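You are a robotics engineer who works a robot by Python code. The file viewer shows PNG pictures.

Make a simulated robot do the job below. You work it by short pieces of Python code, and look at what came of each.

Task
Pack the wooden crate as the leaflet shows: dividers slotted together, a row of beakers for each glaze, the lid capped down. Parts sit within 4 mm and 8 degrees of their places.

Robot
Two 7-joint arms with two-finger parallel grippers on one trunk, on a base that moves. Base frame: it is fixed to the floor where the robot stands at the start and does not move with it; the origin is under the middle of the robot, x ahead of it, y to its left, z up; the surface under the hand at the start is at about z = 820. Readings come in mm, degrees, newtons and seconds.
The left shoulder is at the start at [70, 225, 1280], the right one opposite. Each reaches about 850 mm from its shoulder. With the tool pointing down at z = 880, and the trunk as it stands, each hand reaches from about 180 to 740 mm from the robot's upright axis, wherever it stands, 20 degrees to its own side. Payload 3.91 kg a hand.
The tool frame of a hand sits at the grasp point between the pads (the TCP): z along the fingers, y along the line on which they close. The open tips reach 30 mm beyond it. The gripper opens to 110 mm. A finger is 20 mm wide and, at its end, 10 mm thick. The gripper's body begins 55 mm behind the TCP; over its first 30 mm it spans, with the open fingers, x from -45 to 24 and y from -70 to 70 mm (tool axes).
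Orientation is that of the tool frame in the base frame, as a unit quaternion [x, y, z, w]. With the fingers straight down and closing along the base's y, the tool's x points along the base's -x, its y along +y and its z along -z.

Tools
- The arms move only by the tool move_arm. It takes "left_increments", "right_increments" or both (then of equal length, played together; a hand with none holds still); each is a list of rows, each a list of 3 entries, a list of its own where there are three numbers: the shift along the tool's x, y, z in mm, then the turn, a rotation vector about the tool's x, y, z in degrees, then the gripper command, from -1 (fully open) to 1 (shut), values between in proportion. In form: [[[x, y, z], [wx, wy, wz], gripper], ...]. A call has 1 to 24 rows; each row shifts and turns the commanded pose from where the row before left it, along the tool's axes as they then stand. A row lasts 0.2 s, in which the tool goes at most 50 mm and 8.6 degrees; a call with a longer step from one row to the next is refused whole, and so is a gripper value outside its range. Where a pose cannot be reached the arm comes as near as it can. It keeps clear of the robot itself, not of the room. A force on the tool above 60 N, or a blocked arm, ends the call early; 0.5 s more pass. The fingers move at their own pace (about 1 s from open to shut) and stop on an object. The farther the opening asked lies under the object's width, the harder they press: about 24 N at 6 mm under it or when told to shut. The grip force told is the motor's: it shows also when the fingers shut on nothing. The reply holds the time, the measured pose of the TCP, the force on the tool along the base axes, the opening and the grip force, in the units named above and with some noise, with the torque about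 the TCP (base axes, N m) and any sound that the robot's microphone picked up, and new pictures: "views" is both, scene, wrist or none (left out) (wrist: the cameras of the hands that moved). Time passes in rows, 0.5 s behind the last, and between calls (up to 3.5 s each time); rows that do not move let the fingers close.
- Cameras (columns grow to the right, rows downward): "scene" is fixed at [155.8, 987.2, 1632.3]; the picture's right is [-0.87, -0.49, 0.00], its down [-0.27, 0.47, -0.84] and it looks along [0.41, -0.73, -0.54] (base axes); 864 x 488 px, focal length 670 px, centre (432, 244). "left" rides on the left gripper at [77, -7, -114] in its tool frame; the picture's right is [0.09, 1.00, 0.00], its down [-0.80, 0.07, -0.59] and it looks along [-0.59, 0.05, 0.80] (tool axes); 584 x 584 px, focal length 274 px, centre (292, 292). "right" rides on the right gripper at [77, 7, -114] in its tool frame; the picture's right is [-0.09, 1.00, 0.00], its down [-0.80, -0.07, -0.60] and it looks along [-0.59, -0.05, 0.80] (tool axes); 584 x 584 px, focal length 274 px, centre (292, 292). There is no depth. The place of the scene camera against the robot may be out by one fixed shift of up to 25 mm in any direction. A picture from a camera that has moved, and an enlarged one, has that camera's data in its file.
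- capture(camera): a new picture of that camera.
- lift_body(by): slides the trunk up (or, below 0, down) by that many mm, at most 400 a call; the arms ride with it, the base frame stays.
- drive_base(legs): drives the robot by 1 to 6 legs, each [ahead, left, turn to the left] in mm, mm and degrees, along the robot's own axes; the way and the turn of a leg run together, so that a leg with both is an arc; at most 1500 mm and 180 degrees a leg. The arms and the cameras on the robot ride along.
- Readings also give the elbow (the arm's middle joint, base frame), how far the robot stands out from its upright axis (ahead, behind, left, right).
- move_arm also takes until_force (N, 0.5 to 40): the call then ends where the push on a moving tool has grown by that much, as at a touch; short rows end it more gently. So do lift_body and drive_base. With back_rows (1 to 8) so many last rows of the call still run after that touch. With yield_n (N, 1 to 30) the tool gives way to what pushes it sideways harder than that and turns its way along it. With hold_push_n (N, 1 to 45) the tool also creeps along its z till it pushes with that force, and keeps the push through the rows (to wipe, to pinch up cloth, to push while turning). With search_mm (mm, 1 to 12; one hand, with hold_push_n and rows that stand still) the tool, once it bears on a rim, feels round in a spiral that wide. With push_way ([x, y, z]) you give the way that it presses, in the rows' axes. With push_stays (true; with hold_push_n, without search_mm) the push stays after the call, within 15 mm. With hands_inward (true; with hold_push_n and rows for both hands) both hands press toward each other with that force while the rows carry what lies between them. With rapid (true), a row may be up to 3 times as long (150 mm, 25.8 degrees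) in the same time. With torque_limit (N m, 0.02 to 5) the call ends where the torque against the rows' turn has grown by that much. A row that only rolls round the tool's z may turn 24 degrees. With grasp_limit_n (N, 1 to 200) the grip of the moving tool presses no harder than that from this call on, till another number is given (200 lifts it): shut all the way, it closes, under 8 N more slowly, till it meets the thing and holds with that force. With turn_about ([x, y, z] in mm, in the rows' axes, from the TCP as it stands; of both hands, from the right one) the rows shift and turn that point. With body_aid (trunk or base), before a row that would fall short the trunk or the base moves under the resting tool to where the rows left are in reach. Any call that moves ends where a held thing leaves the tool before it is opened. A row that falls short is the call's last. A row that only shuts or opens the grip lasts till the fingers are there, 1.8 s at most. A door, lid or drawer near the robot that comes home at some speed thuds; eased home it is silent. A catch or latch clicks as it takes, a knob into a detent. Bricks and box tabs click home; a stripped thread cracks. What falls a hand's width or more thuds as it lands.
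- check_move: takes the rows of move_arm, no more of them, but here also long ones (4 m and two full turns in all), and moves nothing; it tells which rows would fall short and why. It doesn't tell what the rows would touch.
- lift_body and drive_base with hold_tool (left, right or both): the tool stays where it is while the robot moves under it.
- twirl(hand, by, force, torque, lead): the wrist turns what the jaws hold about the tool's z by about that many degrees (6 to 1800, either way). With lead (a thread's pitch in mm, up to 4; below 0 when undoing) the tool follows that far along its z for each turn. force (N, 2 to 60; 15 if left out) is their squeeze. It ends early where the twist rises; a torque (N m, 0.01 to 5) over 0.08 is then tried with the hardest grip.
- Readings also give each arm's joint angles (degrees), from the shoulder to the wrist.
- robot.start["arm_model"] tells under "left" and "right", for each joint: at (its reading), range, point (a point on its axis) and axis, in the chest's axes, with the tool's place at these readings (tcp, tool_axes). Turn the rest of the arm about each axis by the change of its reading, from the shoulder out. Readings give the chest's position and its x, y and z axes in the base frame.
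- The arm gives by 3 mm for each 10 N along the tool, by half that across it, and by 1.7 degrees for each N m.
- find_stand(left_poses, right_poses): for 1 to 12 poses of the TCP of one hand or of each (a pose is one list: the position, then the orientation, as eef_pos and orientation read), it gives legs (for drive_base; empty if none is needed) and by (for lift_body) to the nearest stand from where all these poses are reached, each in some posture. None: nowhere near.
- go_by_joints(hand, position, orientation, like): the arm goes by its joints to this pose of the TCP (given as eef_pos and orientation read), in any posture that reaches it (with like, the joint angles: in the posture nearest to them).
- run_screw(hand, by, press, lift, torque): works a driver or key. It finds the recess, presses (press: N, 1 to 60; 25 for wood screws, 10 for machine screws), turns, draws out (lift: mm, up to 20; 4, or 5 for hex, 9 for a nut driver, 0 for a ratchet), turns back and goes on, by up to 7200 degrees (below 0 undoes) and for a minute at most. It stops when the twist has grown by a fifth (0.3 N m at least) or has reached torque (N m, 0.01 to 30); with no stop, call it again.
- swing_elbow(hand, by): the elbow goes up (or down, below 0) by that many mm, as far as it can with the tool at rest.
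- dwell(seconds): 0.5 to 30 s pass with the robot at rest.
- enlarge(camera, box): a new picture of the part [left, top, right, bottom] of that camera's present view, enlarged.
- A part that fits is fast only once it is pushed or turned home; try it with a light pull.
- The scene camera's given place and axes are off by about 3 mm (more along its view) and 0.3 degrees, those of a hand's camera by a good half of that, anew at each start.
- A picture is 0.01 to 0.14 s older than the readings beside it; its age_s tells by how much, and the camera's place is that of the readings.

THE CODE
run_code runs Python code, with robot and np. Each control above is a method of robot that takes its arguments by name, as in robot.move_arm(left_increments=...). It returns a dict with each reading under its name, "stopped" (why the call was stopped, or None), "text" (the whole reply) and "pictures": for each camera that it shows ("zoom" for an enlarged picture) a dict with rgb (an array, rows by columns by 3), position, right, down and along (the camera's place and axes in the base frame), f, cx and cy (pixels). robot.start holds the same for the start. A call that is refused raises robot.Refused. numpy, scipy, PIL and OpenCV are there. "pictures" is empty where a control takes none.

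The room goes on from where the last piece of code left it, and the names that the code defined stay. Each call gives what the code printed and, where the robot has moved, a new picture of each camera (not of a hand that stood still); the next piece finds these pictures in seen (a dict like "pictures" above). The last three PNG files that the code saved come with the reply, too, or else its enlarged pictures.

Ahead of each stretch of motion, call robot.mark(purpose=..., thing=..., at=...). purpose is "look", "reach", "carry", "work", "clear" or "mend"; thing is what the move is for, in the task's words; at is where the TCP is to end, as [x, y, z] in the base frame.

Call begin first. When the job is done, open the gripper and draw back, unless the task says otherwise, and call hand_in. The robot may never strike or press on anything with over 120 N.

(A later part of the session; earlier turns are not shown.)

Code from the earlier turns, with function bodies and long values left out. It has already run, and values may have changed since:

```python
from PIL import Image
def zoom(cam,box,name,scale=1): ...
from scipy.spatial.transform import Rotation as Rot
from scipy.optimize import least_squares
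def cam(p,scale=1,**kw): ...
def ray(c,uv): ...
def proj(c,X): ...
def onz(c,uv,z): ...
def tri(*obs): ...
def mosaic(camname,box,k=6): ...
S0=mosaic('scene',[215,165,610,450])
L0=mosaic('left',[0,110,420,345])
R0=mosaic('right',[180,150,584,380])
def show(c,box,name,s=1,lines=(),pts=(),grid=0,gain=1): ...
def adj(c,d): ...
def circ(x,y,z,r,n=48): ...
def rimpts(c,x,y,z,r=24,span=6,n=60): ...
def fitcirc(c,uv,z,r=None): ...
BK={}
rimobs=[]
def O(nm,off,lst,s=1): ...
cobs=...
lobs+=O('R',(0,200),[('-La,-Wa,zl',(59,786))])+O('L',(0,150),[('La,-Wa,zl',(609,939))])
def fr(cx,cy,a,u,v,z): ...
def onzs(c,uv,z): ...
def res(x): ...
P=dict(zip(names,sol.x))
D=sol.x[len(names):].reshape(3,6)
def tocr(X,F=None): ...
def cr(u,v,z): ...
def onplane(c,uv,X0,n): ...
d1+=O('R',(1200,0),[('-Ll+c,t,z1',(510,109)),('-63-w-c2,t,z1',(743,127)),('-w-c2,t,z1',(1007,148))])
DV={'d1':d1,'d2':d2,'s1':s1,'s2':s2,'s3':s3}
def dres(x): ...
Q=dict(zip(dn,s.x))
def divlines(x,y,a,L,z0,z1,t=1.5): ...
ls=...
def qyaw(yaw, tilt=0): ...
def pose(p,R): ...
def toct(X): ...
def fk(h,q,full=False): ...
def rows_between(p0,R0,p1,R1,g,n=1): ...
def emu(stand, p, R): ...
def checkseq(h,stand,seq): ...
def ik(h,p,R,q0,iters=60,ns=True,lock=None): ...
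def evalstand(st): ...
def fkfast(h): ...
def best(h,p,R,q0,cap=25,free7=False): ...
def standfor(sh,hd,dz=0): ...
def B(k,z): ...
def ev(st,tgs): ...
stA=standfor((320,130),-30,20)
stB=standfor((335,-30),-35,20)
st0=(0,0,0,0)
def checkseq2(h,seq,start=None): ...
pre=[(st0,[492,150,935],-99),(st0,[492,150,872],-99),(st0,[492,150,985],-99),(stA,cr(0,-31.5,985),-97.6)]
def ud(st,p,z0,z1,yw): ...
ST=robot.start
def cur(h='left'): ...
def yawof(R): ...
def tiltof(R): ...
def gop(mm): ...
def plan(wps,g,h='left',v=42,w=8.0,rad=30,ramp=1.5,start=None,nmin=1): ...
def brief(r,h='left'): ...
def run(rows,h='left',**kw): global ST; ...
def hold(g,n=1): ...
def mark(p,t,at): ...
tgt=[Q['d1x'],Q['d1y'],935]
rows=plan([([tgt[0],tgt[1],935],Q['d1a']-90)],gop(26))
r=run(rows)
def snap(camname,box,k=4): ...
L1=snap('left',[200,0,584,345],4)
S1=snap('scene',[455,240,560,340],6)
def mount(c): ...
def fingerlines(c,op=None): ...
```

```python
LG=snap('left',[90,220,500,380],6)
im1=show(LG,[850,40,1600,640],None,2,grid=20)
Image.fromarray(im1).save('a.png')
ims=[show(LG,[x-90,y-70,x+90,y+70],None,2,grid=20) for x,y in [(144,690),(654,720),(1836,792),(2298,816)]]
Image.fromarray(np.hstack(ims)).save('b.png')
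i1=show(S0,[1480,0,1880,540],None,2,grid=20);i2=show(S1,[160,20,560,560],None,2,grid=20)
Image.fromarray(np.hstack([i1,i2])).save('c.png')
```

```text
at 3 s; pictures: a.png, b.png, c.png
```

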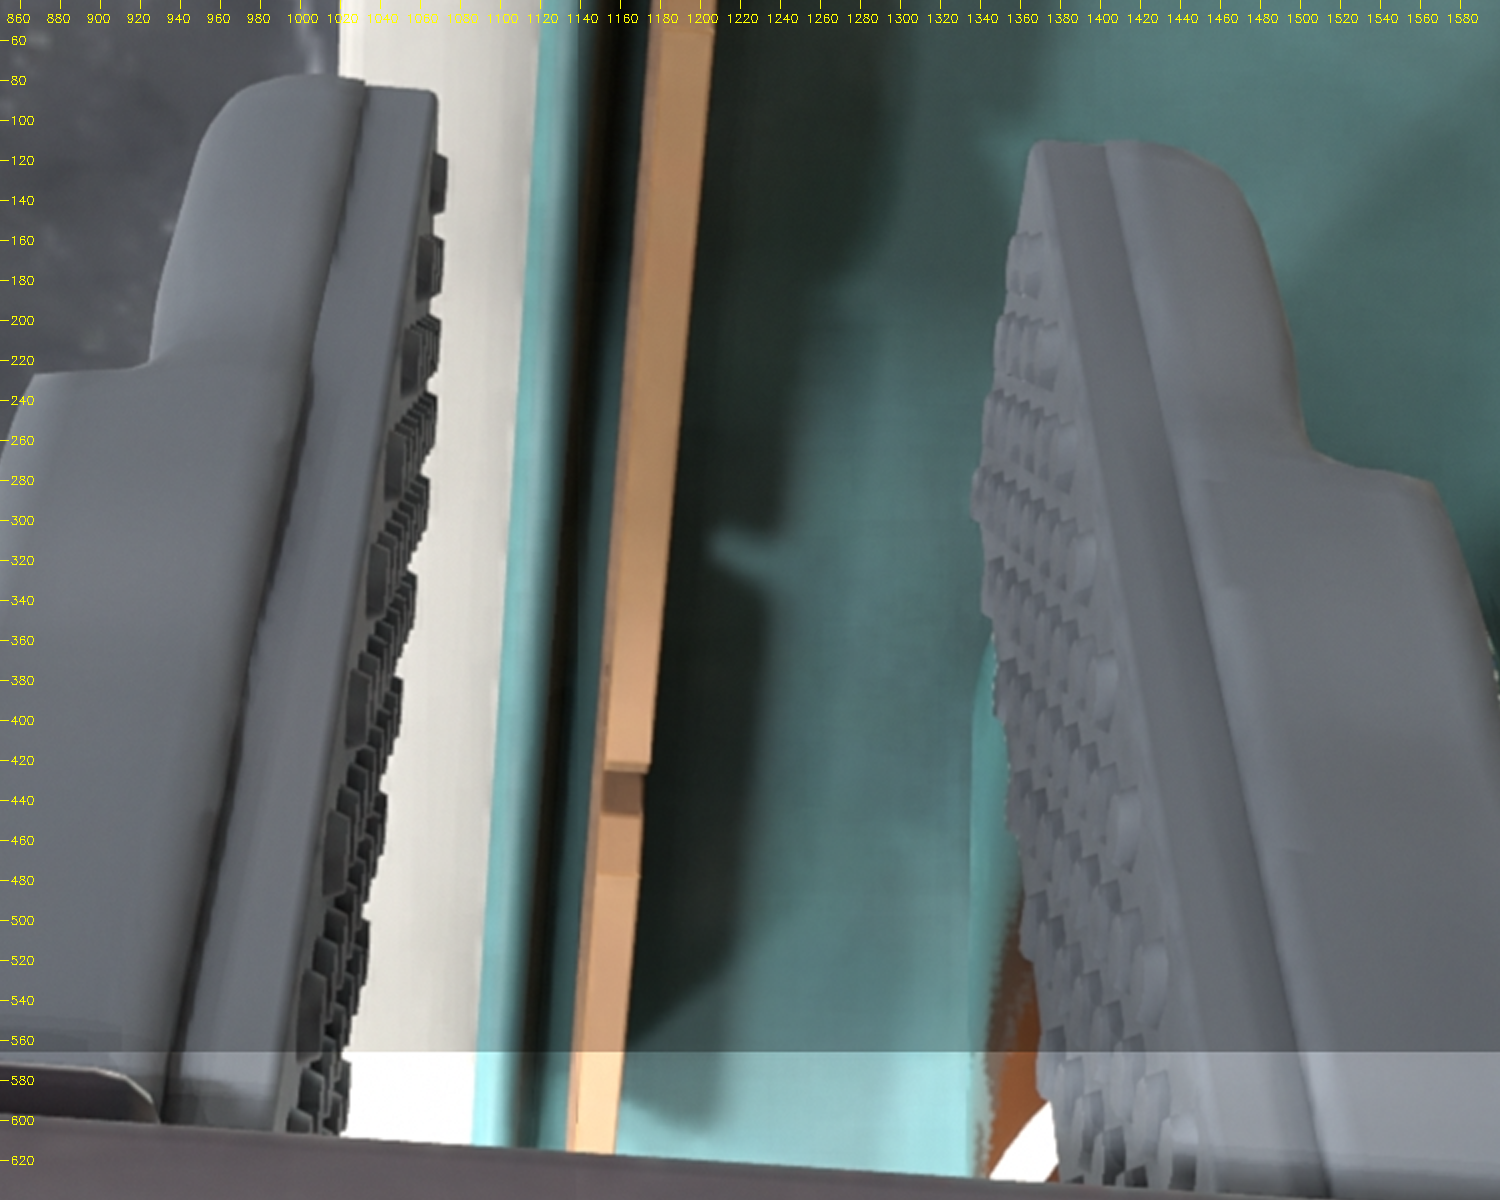

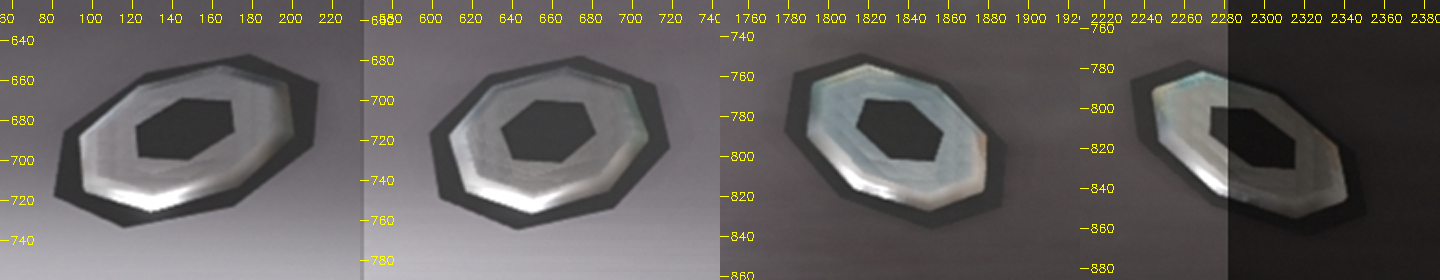

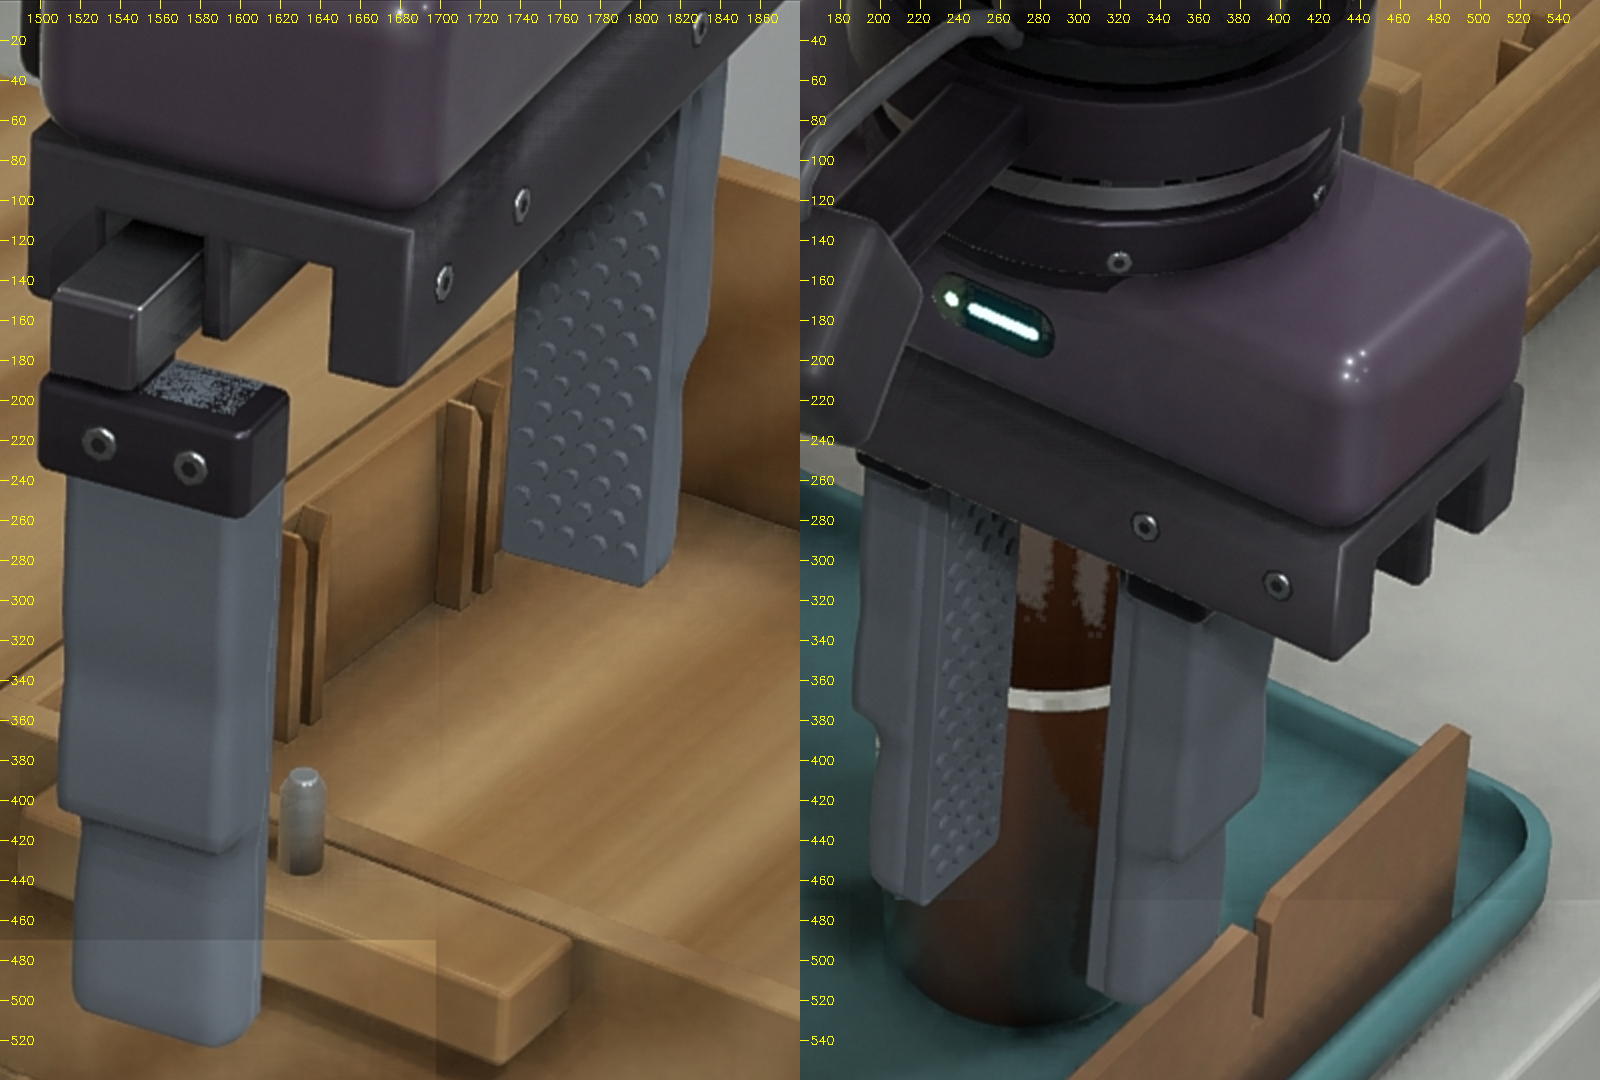

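```python
def orth(c):
    Bm=np.array([c['right'],c['down'],c['along']]).T;U,_,Vt=np.linalg.svd(Bm);return Rot.from_matrix(U@Vt)
M0p=np.array([77.,-7,-114]);M0R=Rot.concatenate([c['Rt'].inv()*orth(c) for c in(L0,L1)]).mean()
def handof(c):
    R=orth(c)*M0R.inv();return c['position']-R.apply(M0p),R
def camat(c,Hp,HR,d):
    c=dict(c);Rm=(HR*Rot.from_rotvec(np.radians(d[3:]))*M0R).as_matrix()
    c['position']=Hp+HR.apply(M0p+d[:3]);c['right'],c['down'],c['along']=Rm.T;return c
for k in('cD','bB','bC'):
    p=np.r_[P[k+'x'],P[k+'y'],24.6]
    for span in(7,5,4):
        pts=rimpts(L1,p[0],p[1],P['zr'],p[2],span);p=fitcirc(L1,pts,P['zr'])
    print(k,len(pts),p)
    if k!='bC': rimobs.append((k,'L1',pts))
tob=O('LG',(850,40),[('fx,-op-e,fz',(437,92)),('fx,op+e,fz',(1032,141))],2)+O('LG',(0,0),[('xs,-y2,zs_',(147,685)),('xs,-y1,zs_',(658,715.5)),('xs,y1,zs_',(1836,787)),('xs,y2,zs_',(2294.5,814.5))])
tob+=O('L',(800,50),[('fx,-op-e,fz',(351,659)),('-fx,-op-e,fz',(377,846))])+O('L',(750,50),[('fx,op+e,fz',(1350,644))],.85)
tob+=O('S',(1480,0),[('xs,y2,zs_',(445,282)),('xs,y1,zs_',(521,204)),('xs,-y1,zs_',(700,27)),('fx,-op-e,fz',(641,587)),('-fx,-op-e,fz',(503,553))],2)
tob+=O('S1',(160,20),[('xs,-y1,zs_',(345,526)),('xs,-y2,zs_',(477,585)),('fx,op+e,fz',(123,906)),('-fx,op+e,fz',(198,838)),('fx,-op-e,fz',(287,979))],2)
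DV['d1']=[o for o in d1 if o[0]=='S']+O('L1',(0,0),[('63+w+c2,0,z1',(398,415)),('63-w-c2,0,z1',(392,499)),('w+c2,0,z1',(359.5,862)),('-w-c2,0,z1',(355,918))])+O('LG',(850,40),[('-63+w+c2,0,z1',(628,763)),('-63-w-c2,0,z1',(617,876))],2)+O('L',(800,50),[('Ll-c,t,z1',(1126,387))])+O('R',(1200,0),[('-63-w-c2,t,z1',(743,127)),('-w-c2,t,z1',(1007,148))])
allp=dict(P);allp.update(Q);allp.update(fx=10,fz=30,e=.4,xs=24,y1=30,y2=55,zs_=-62)
an=list(allp);NP=len(an)
def unpack(x,hyp):
    A=dict(zip(an,x));d=x[NP:].reshape(-1,6)
    Hs=[]
    for i,c in enumerate((L0,L1)):
        Hp,HR=handof(c) if hyp=='cam' else (c['tcp'],c['Rt'])
        Hs.append((Hp+d[3+i,:3],Rot.from_rotvec(np.radians(d[3+i,3:]))*HR))
    C={'S':adj(S0,d[0]),'S1':adj(S1,d[0]),'R':adj(R0,d[2]),'L':camat(L0,*Hs[0],d[1]),'L1':camat(L1,*Hs[1],d[1]),'LG':camat(LG,*Hs[1],d[1])}
    return A,d,Hs,C
import functools
@functools.lru_cache(None)
def comp(e): return compile(e,'','eval')
def res2(x,hyp,sh):
    A,d,Hs,C=unpack(x,hyp);r=[]
    for nm,e,uv in tob:
        i=0 if nm in('S','L') else 1;A['op']=(55,13.05)[i]
        r+=list((proj(C[nm],Hs[i][0]+Hs[i][1].apply(eval(comp(e),{},A)))-uv)/(1 if nm[0]=='S' else 2))
    for nm,e,uv in cobs: r+=list((proj(C[nm],fr(A['cx'],A['cy'],A['ca'],*eval(comp(e),{},A)))-uv)/1.2)
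    for nm,e,uv in lobs: r+=list((proj(C[nm],fr(A['lx'],A['ly'],A['la'],*eval(comp(e),{},A)))-uv)/1.2)
    for k,ob in DV.items():
        for nm,e,uv in ob: r+=list((proj(C[nm],fr(A[k+'x'],A[k+'y'],A[k+'a'],*eval(comp(e),{},A)))-uv)/1.5)
    for k,nm,pts in rimobs:
        X=onzs(C[nm],pts,A['zr']);r+=list((np.hypot(X[:,0]-A[k+'x'],X[:,1]-A[k+'y'])-A['rr'])/0.6)
    r+=[(A['fx']-10)/.3,(A['fz']-30)/.2]
    r+=list(d[0]/[15,15,15,.3,.3,.3])+list(d[1]/[1.5,1.5,1.5,.17,.17,.17])+list(d[2]/[1.5,1.5,1.5,.17,.17,.17])
    r+=list(d[3]/[sh,sh,sh,.06,.06,.06])+list(d[4]/[sh,sh,sh,.06,.06,.06])
    return np.array(r)
xx=np.r_[[allp[k] for k in an],D[0],np.zeros(6),D[2],np.zeros(12)]
SOL={}
for hyp,sh in(('cam',.25),('tcp',.25),('cam',3)):
    s=least_squares(res2,xx,args=(hyp,sh),loss='soft_l1',max_nfev=25,x_scale='jac');SOL[hyp,sh]=s
    A,d,Hs,C=unpack(s.x,hyp);print(hyp,sh,'cost',s.cost);print(d);print([h[0] for h in Hs]);print({k:round(float(A[k]),2) for k in('cx','cy','ca','zt','d1x','d1y','d1a','z1','fx','fz','e','xs','y1','y2','zs_')})
print([handof(c)[0] for c in(L0,L1)],[c['tcp'] for c in(L0,L1)])
```

```text
cD 49 [562.14 167.45  24.89]
bB 55 [635.66 108.    24.63]
bC 12 [601.22 263.68  24.8 ]
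cam 0.25 cost 123.46252184117219
[[ 0.65  5.5   9.51  0.1  -0.09 -0.13]
 [-0.99  0.25  1.51 -0.11  0.03 -0.17]
 [-0.48  1.4   1.44 -0.09 -0.01  0.21]
 [ 0.61  0.3  -0.11 -0.01 -0.03  0.02]
 [-0.45 -0.47  0.07  0.01 -0.02 -0.01]]
[array([ 485.24,  225.94, 1161.42]), array([493.75, 148.9 , 934.98])]
{'cx': 614.67, 'cy': -225.55, 'ca': -7.54, 'zt': 819.88, 'd1x': 492.76, 'd1y': 151.08, 'd1a': -8.95, 'z1': 866.38, 'fx': 9.63, 'fz': 30.0, 'e': 0.89, 'xs': 23.51, 'y1': 25.32, 'y2': 46.11, 'zs_': -64.1}
tcp 0.25 cost 131.74757769376953
[[ 1.62  4.37  8.86  0.07 -0.1  -0.21]
 [-1.    0.37  1.24 -0.07  0.01 -0.12]
 [-1.4   1.34  2.14 -0.08  0.    0.14]
 [ 1.77  0.01  0.1  -0.01 -0.02  0.05]
 [-0.51  0.12 -0.69  0.01 -0.02 -0.07]]
[array([ 484.67,  225.71, 1161.5 ]), array([493.09, 148.32, 935.61])]
{'cx': 613.35, 'cy': -225.9, 'ca': -7.62, 'zt': 821.04, 'd1x': 492.1, 'd1y': 150.49, 'd1a': -9.01, 'z1': 867.46, 'fx': 9.65, 'fz': 29.48, 'e': 0.86, 'xs': 23.62, 'y1': 25.25, 'y2': 45.97, 'zs_': -64.53}
cam 3 cost 117.22779984946737
[[ 1.72  4.01  8.76  0.08 -0.08 -0.18]
 [-0.74  0.3   1.31 -0.1   0.03 -0.14]
 [-0.81  0.48  1.25 -0.09 -0.01  0.16]
 [ 0.86 -0.88 -0.57 -0.01 -0.01 -0.  ]
 [-0.61 -2.05 -0.2   0.01 -0.02 -0.02]]
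[array([ 485.49,  224.77, 1160.96]), array([493.59, 147.31, 934.71])]
{'cx': 614.1, 'cy': -226.69, 'ca': -7.58, 'zt': 820.01, 'd1x': 492.62, 'd1y': 149.75, 'd1a': -8.99, 'z1': 866.41, 'fx': 9.74, 'fz': 29.99, 'e': 0.97, 'xs': 23.78, 'y1': 25.3, 'y2': 46.07, 'zs_': -64.35}
[array([ 484.63,  225.65, 1161.53]), array([494.2 , 149.37, 934.91])] [array([ 482.9,  225.7, 1161.4]), array([493.6, 148.2, 936.3])]
at 3 s; pictures: none, as the robot has not moved
```

```python
A,dd,Hs,CC=unpack(SOL['cam',.25].x,'cam');DS=dd[0].copy();DL=np.array([-0.87,0.28,1.41,-0.105,0.03,-0.155]);DR=dd[2].copy()
CR=[A['cx'],A['cy'],A['ca']]
def cur(h='left'):
    c=cam(robot.capture(camera='left')['pictures']['left']);return handof(c)
def snap(camname,box,k=4):
    c=mosaic(camname,box,k);Hp,HR=cur()
    c=camat(c,Hp,HR,DL) if camname=='left' else adj(c,DS if camname=='scene' else DR)
    c['tcp'],c['Rt'],c['open']=Hp,HR,ST['left_opening'];return c
def where():
    p,R=cur();print('hand',p,'yaw %.2f'%yawof(R),'tilt',tiltof(R));return p,R
p,R=where()
tg=np.array([493.2,151.7,874.5])
mark('reach','long divider',tg)
run(plan([(tg,-99.0)],gop(22),v=25)+hold(gop(22))+hold(1))
where()
```

```text
hand [494.2  149.37 934.91] yaw -99.16 tilt [0.22 0.05]
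t 6.0 pos [491.8, 151.9, 874.7] yaw -98.76 tilt [-0.16  0.01] F [1.0, -0.4, 0.2] T [0.0, 0.03, -0.01] open 2.5 grip 24.2 q [97.0, 26.2, -127.8, 90.6, -55.2, 5.8, 55.3]  
{"left joints allow a turn about the tool's z of": [230.0, -130.0]}
hand [492.71 153.37 874.5 ] yaw -98.66 tilt [0.04 0.07]
at 6 s; pictures: scene, left
```

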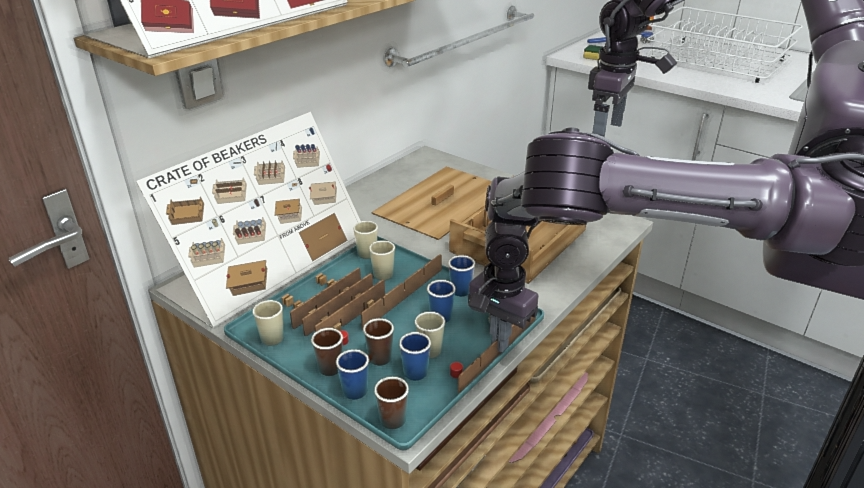

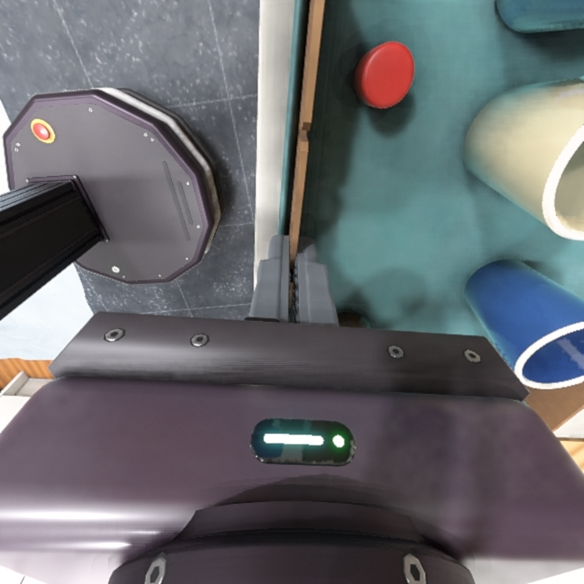

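```python
print(ST['text'])
S2=snap('scene',[215,165,610,450],4)
def modellines(skip=()):
    ls=sum([divlines(A[k+'x'],A[k+'y'],A[k+'a'],A['Ll'] if k[0]=='d' else A['Ls'],A['z0'],A['z1'],A['t']) for k in DV if k not in skip],[])
    for k in BK:
        if k not in skip: ls+=[circ(A[k+'x'],A[k+'y'],A['zr']-.5,26),circ(A[k+'x'],A[k+'y'],A['z0'],20)]
    return ls
show(S2,[0,0,1580,1140],'a.png',1,lines=modellines())
L2=snap('left',[200,0,584,345],3)
show(L2,[0,0,1152,1035],'b.png',1,lines=modellines())
```

```text
time_s: 6.0
left_eef_pos: [491.8, 151.9, 874.7]
left_orientation: [0.759, 0.651, -0.001, -0.001]
left_force: [1.0, -0.4, 0.2]
left_mean force: [0.01, 0.06, -0.12]
left_ft_torque: [0.0, 0.03, -0.01]
left_opening: 2.5
left_grip_force: 24.2
left_joint angles: [97.0, 26.2, -127.8, 90.6, -55.2, 5.8, 55.3]
left_elbow: [346.8, 342.3, 1302.1]
right_eef_pos: [446.9, -204.8, 1150.1]
right_orientation: [0.0, 1.0, 0.0, -0.001]
right_force: [-0.1, 1.3, 0.2]
right_mean force: [0.05, -0.09, 0.0]
right_ft_torque: [0.01, -0.01, -0.01]
right_opening: 110.2
right_grip_force: 0.0
right_joint angles: [-32.0, 144.3, 42.2, 113.7, -65.2, 37.2, 156.8]
right_elbow: [218.1, -389.9, 1483.7]
left joints allow a turn about the tool's z of: [230.0, -130.0]
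trunk travel left (down, up): [-775.0, 165.0]
robot x, y, heading: [-0.9, 0.6, 0.0]
stands out: [552.0, 265.0, 423.0, 467.0]
chest position: [6.0, -0.7, 1279.6]
chest axes: [[1.0, 0.0, -0.0043], [0.0, 1.0, 0.0003], [0.0043, -0.0003, 1.0]]
at 6 s; pictures: a.png, b.png
```

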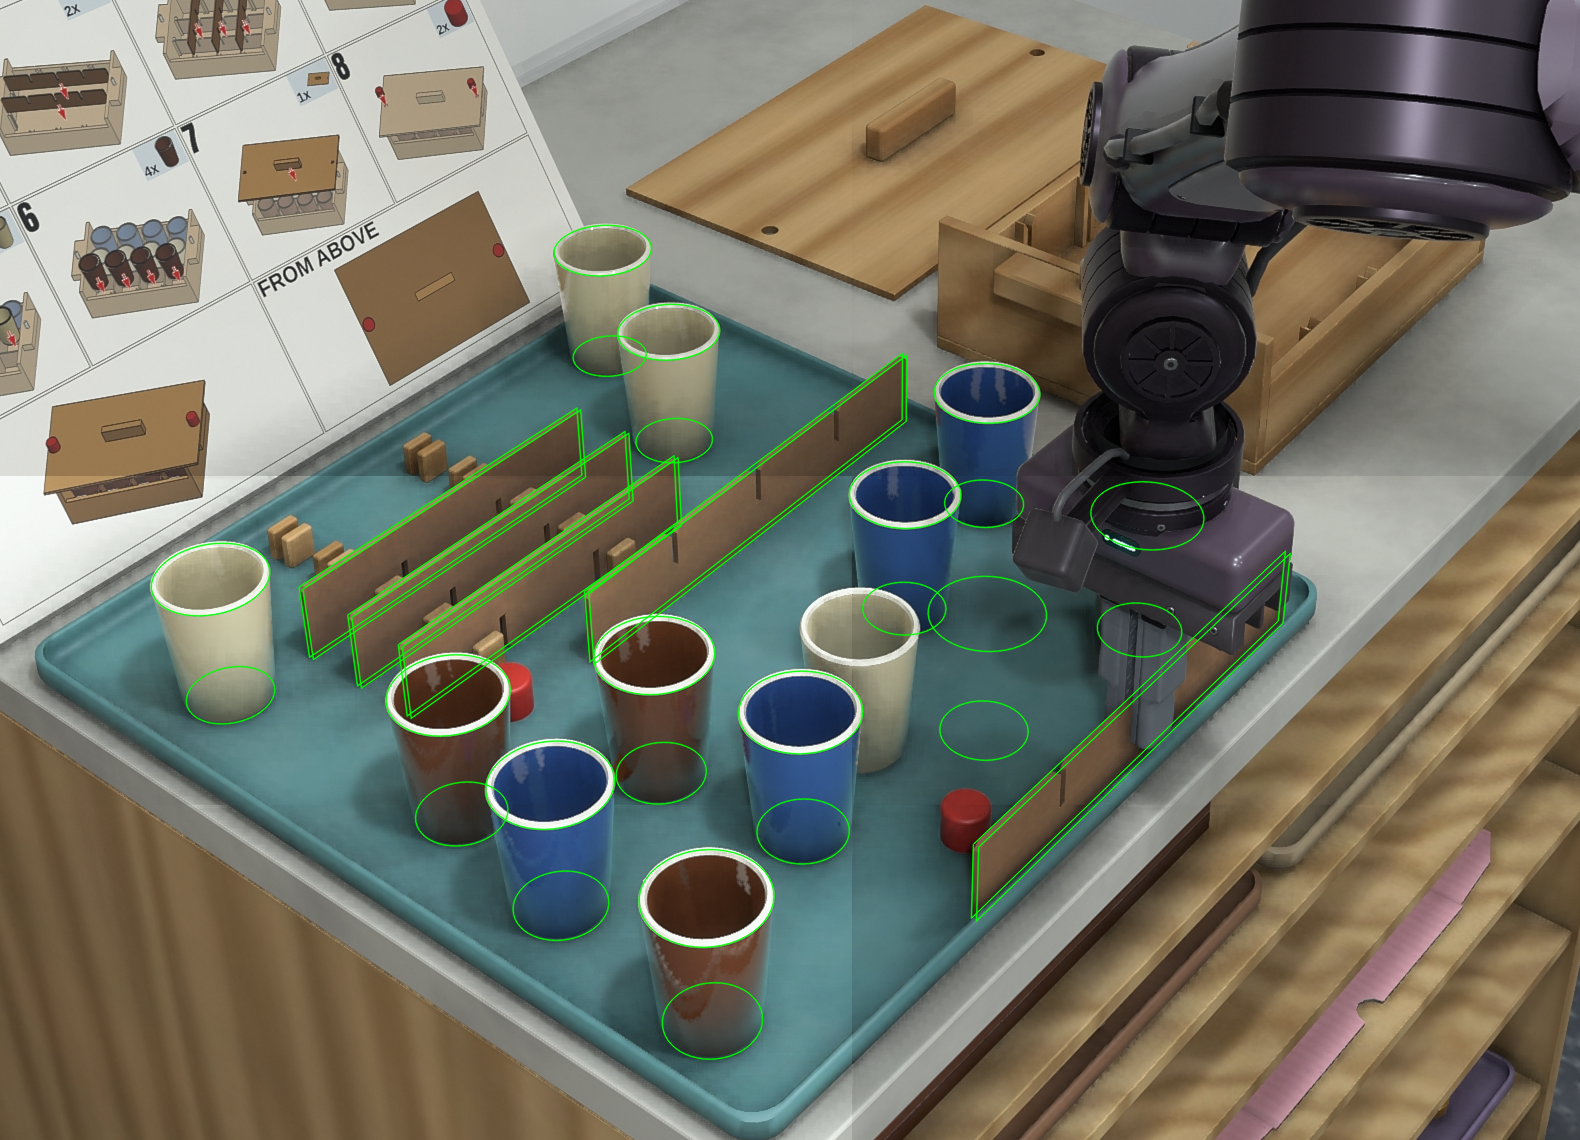

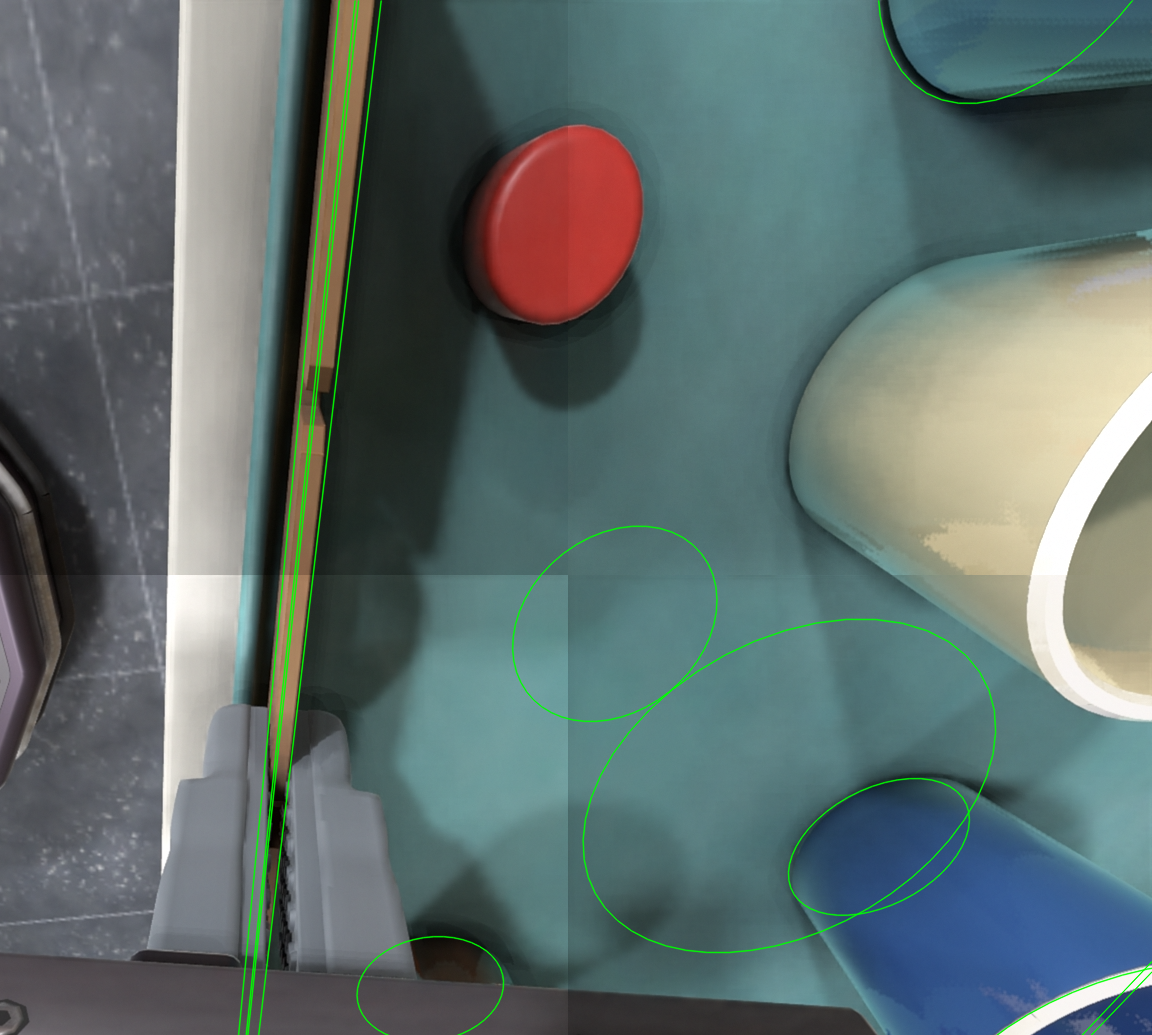

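```python
def totool(c,X): return c['Rt'].inv().apply(np.array(X)-c['tcp'])
a,b=[totool(L2,onz(L2,uv,A['z1'])) for uv in[(322,367),(311,454)]];print(a,b,(a+b)/2)
def refit_beaker(c,k,xy=None,z=None,spans=(8,5,4)):
    z=z or A['zr'];p=np.r_[xy if xy is not None else (A[k+'x'],A[k+'y']),24.6]
    for span in spans:
        pts=rimpts(c,p[0],p[1],z,24.6,span)
        if len(pts)<10: return None
        p=fitcirc(c,pts,z,A['rr'])
    X=onzs(c,pts,z);e=np.abs(np.hypot(X[:,0]-p[0],X[:,1]-p[1])-A['rr'])
    return p[:2],int((e<0.6).sum())
q=refit_beaker(S2,'cD',onz(S2,(860,627),A['zr'])[:2]);print(q);A['cDx'],A['cDy']=q[0]
p,R=cur()
mark('carry','long divider',cr(0,-31.5,879))
run(plan([(p+[0,0,112],R)],1,v=35))
def drive_to(st,**kw):
    global ST
    x,y,hd=ST['robot x, y, heading'];b=fr(0,0,-9.25,st[1],st[0],0)[:2];th=st[2]-hd
    d=Rot.from_euler('z',-hd-th/2,degrees=True).apply(np.r_[b-[x,y],0])[:2]/np.sinc(th/360)
    print('leg',d,th,'goal',b);ST=robot.drive_base(legs=[[float(d[0]),float(d[1]),float(th)]],**kw);brief(ST);print(ST['robot x, y, heading'],ST['stands out'])
drive_to(stA);p,R=where();print(tocr(p))
```

```text
[66.53  0.1   8.21] [56.64 -0.16  8.19] [61.59 -0.03  8.2 ]
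(array([606.14, 201.89]), 60)
t 7.4 pos [491.7, 150.7, 988.8] yaw -98.76 tilt [0. 0.] F [0.1, 0.1, 0.1] T [0.01, 0.02, 0.03] open 2.5 grip 23.8 q [110.8, 30.5, -123.0, 99.3, -65.4, 13.9, 57.9]  
{"left joints allow a turn about the tool's z of": [240.0, -120.0]}
leg [153.89  -3.24] -39.25 goal [140.17 -53.08]
t 10.1 pos [617.5, -249.3, 988.1] yaw -138.16 tilt [-0.04  0.11] F [-0.2, 0.8, -1.0] T [-0.03, -0.01, 0.0] open 2.5 grip 24.4 q [110.7, 30.5, -123.1, 99.2, -65.3, 13.9, 57.8]  
[142.6, -55.1, -39.4] [552.0, 265.0, 440.0, 467.0]
hand [ 618.48 -249.37  986.77] yaw -137.97 tilt [0.05 0.09]
[-23.12   6.9  986.77]
at 10 s; pictures: scene, right, left
```

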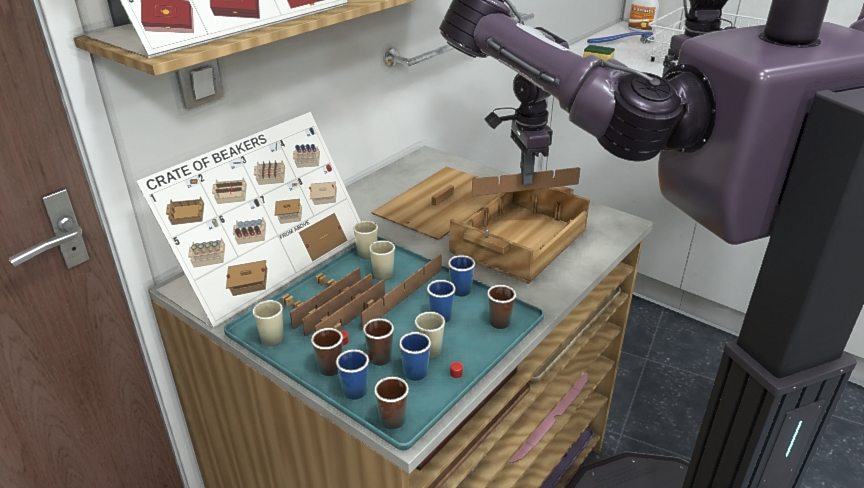

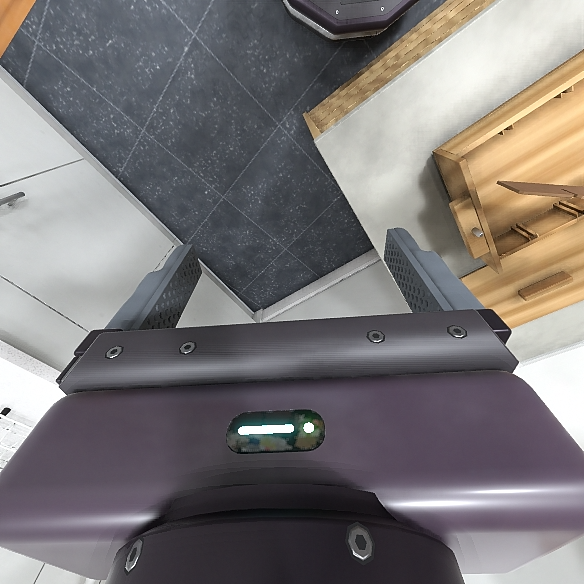

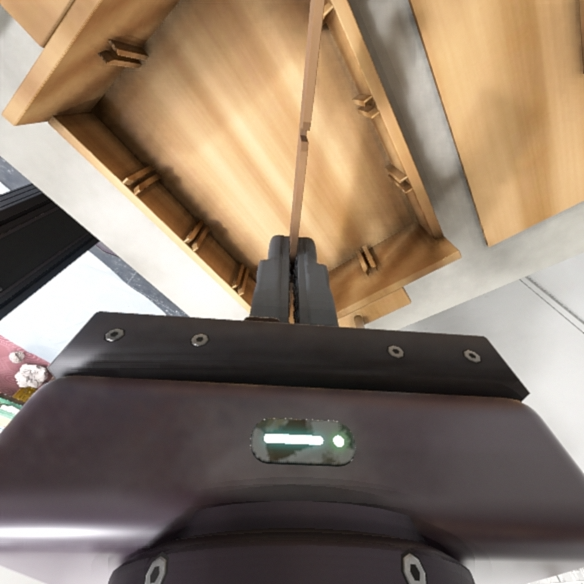

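```python
def cratelines():
    Lo,Li,Wo,Wi,zt,zf,zs,ze=[A[k] for k in('Lo','Li','Wo','Wi','zt','zf','zs','ze')];out=[]
    for s in(-1,1):
        out.append([cr(s*u,v,ze) for u,v in[(Li,-Wo),(Lo,-Wo),(Lo,Wo),(Li,Wo),(Li,-Wo)]])
        out.append([cr(u,s*v,zs) for u,v in[(-Li,Wi),(Li,Wi),(Li,Wo),(-Li,Wo),(-Li,Wi)]])
        out.append(circ(*cr(s*141.9,0,0)[:2],A['zp']+.5,2.5))
        for v in(-31.5,31.5):
            for t in(-1,1): out.append([cr(s*118.3,v+t*a,z) for a,z in[(2.1,zf),(2.1,zf+41),(5,zf+46),(6.1,zf+46),(6.1,zf),(2.1,zf)]])
        for u in(-63,0,63):
            for t in(-1,1): out.append([cr(u+t*a,s*86.5,z) for a,z in[(2.1,zf),(2.1,zf+41),(5,zf+46),(6.1,zf+46),(6.1,zf),(2.1,zf)]])
    out.append([cr(u,v,zf) for u,v in[(-Li,-Wi),(Li,-Wi),(Li,Wi),(-Li,Wi),(-Li,-Wi)]])
    return out
def heldlines(c,L,x0,z0,slots,up,pitch=0):
    o=[]
    for y in(-1.5,1.5):
        pts=[(-L,0),(L,0),(L,42),(-L,42),(-L,0)]
        o.append({'c':(255,0,0),'p':c['tcp']+c['Rt'].apply([[x0+u,y,z0+z+np.radians(pitch)*u] for u,z in pts])})
        for s in slots:
            pts=[(s-5,0),(s-2,3),(s-2,21),(s+2,21),(s+2,3),(s+5,0)]
            o.append({'c':(255,0,0),'p':c['tcp']+c['Rt'].apply([[x0+u,y,z0+(z if up else 42-z)+np.radians(pitch)*u] for u,z in pts])})
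    return o
YC=CR[2]-90
mark('carry','long divider',cr(1.4,31.5,878))
run(plan([(cr(1.4,31.5,958),YC)],1));p,R=where();print(tocr(p))
L3=snap('left',[120,0,470,330],4);S3=snap('scene',[440,165,600,290],6);R3=snap('right',[420,80,584,290],5)
for c,n,s in((L3,'a',1),(S3,'b',1.5),(R3,'c',1.2)):
    show(c,[0,0,c['rgb'].shape[1],c['rgb'].shape[0]],n+'.png',s,lines=cratelines()+heldlines(c,123.3,-1.4,8.2,(-63,0,63),True))
```

```text
t 11.9 pos [646.5, -225.6, 959.6] yaw -97.62 tilt [-0.17 -0.15] F [0.5, -0.1, 0.1] T [-0.02, 0.0, 0.02] open 2.5 grip 23.8 q [104.4, 35.7, -120.5, 96.0, -66.7, 9.4, 90.7]  
{"left joints allow a turn about the tool's z of": [270.0, -90.0]}
hand [ 645.62 -226.15  958.41] yaw -97.51 tilt [-0.13  0.  ]
[  3.46  30.76 958.41]
at 12 s; pictures: scene, left, a.png, b.png, c.png
```

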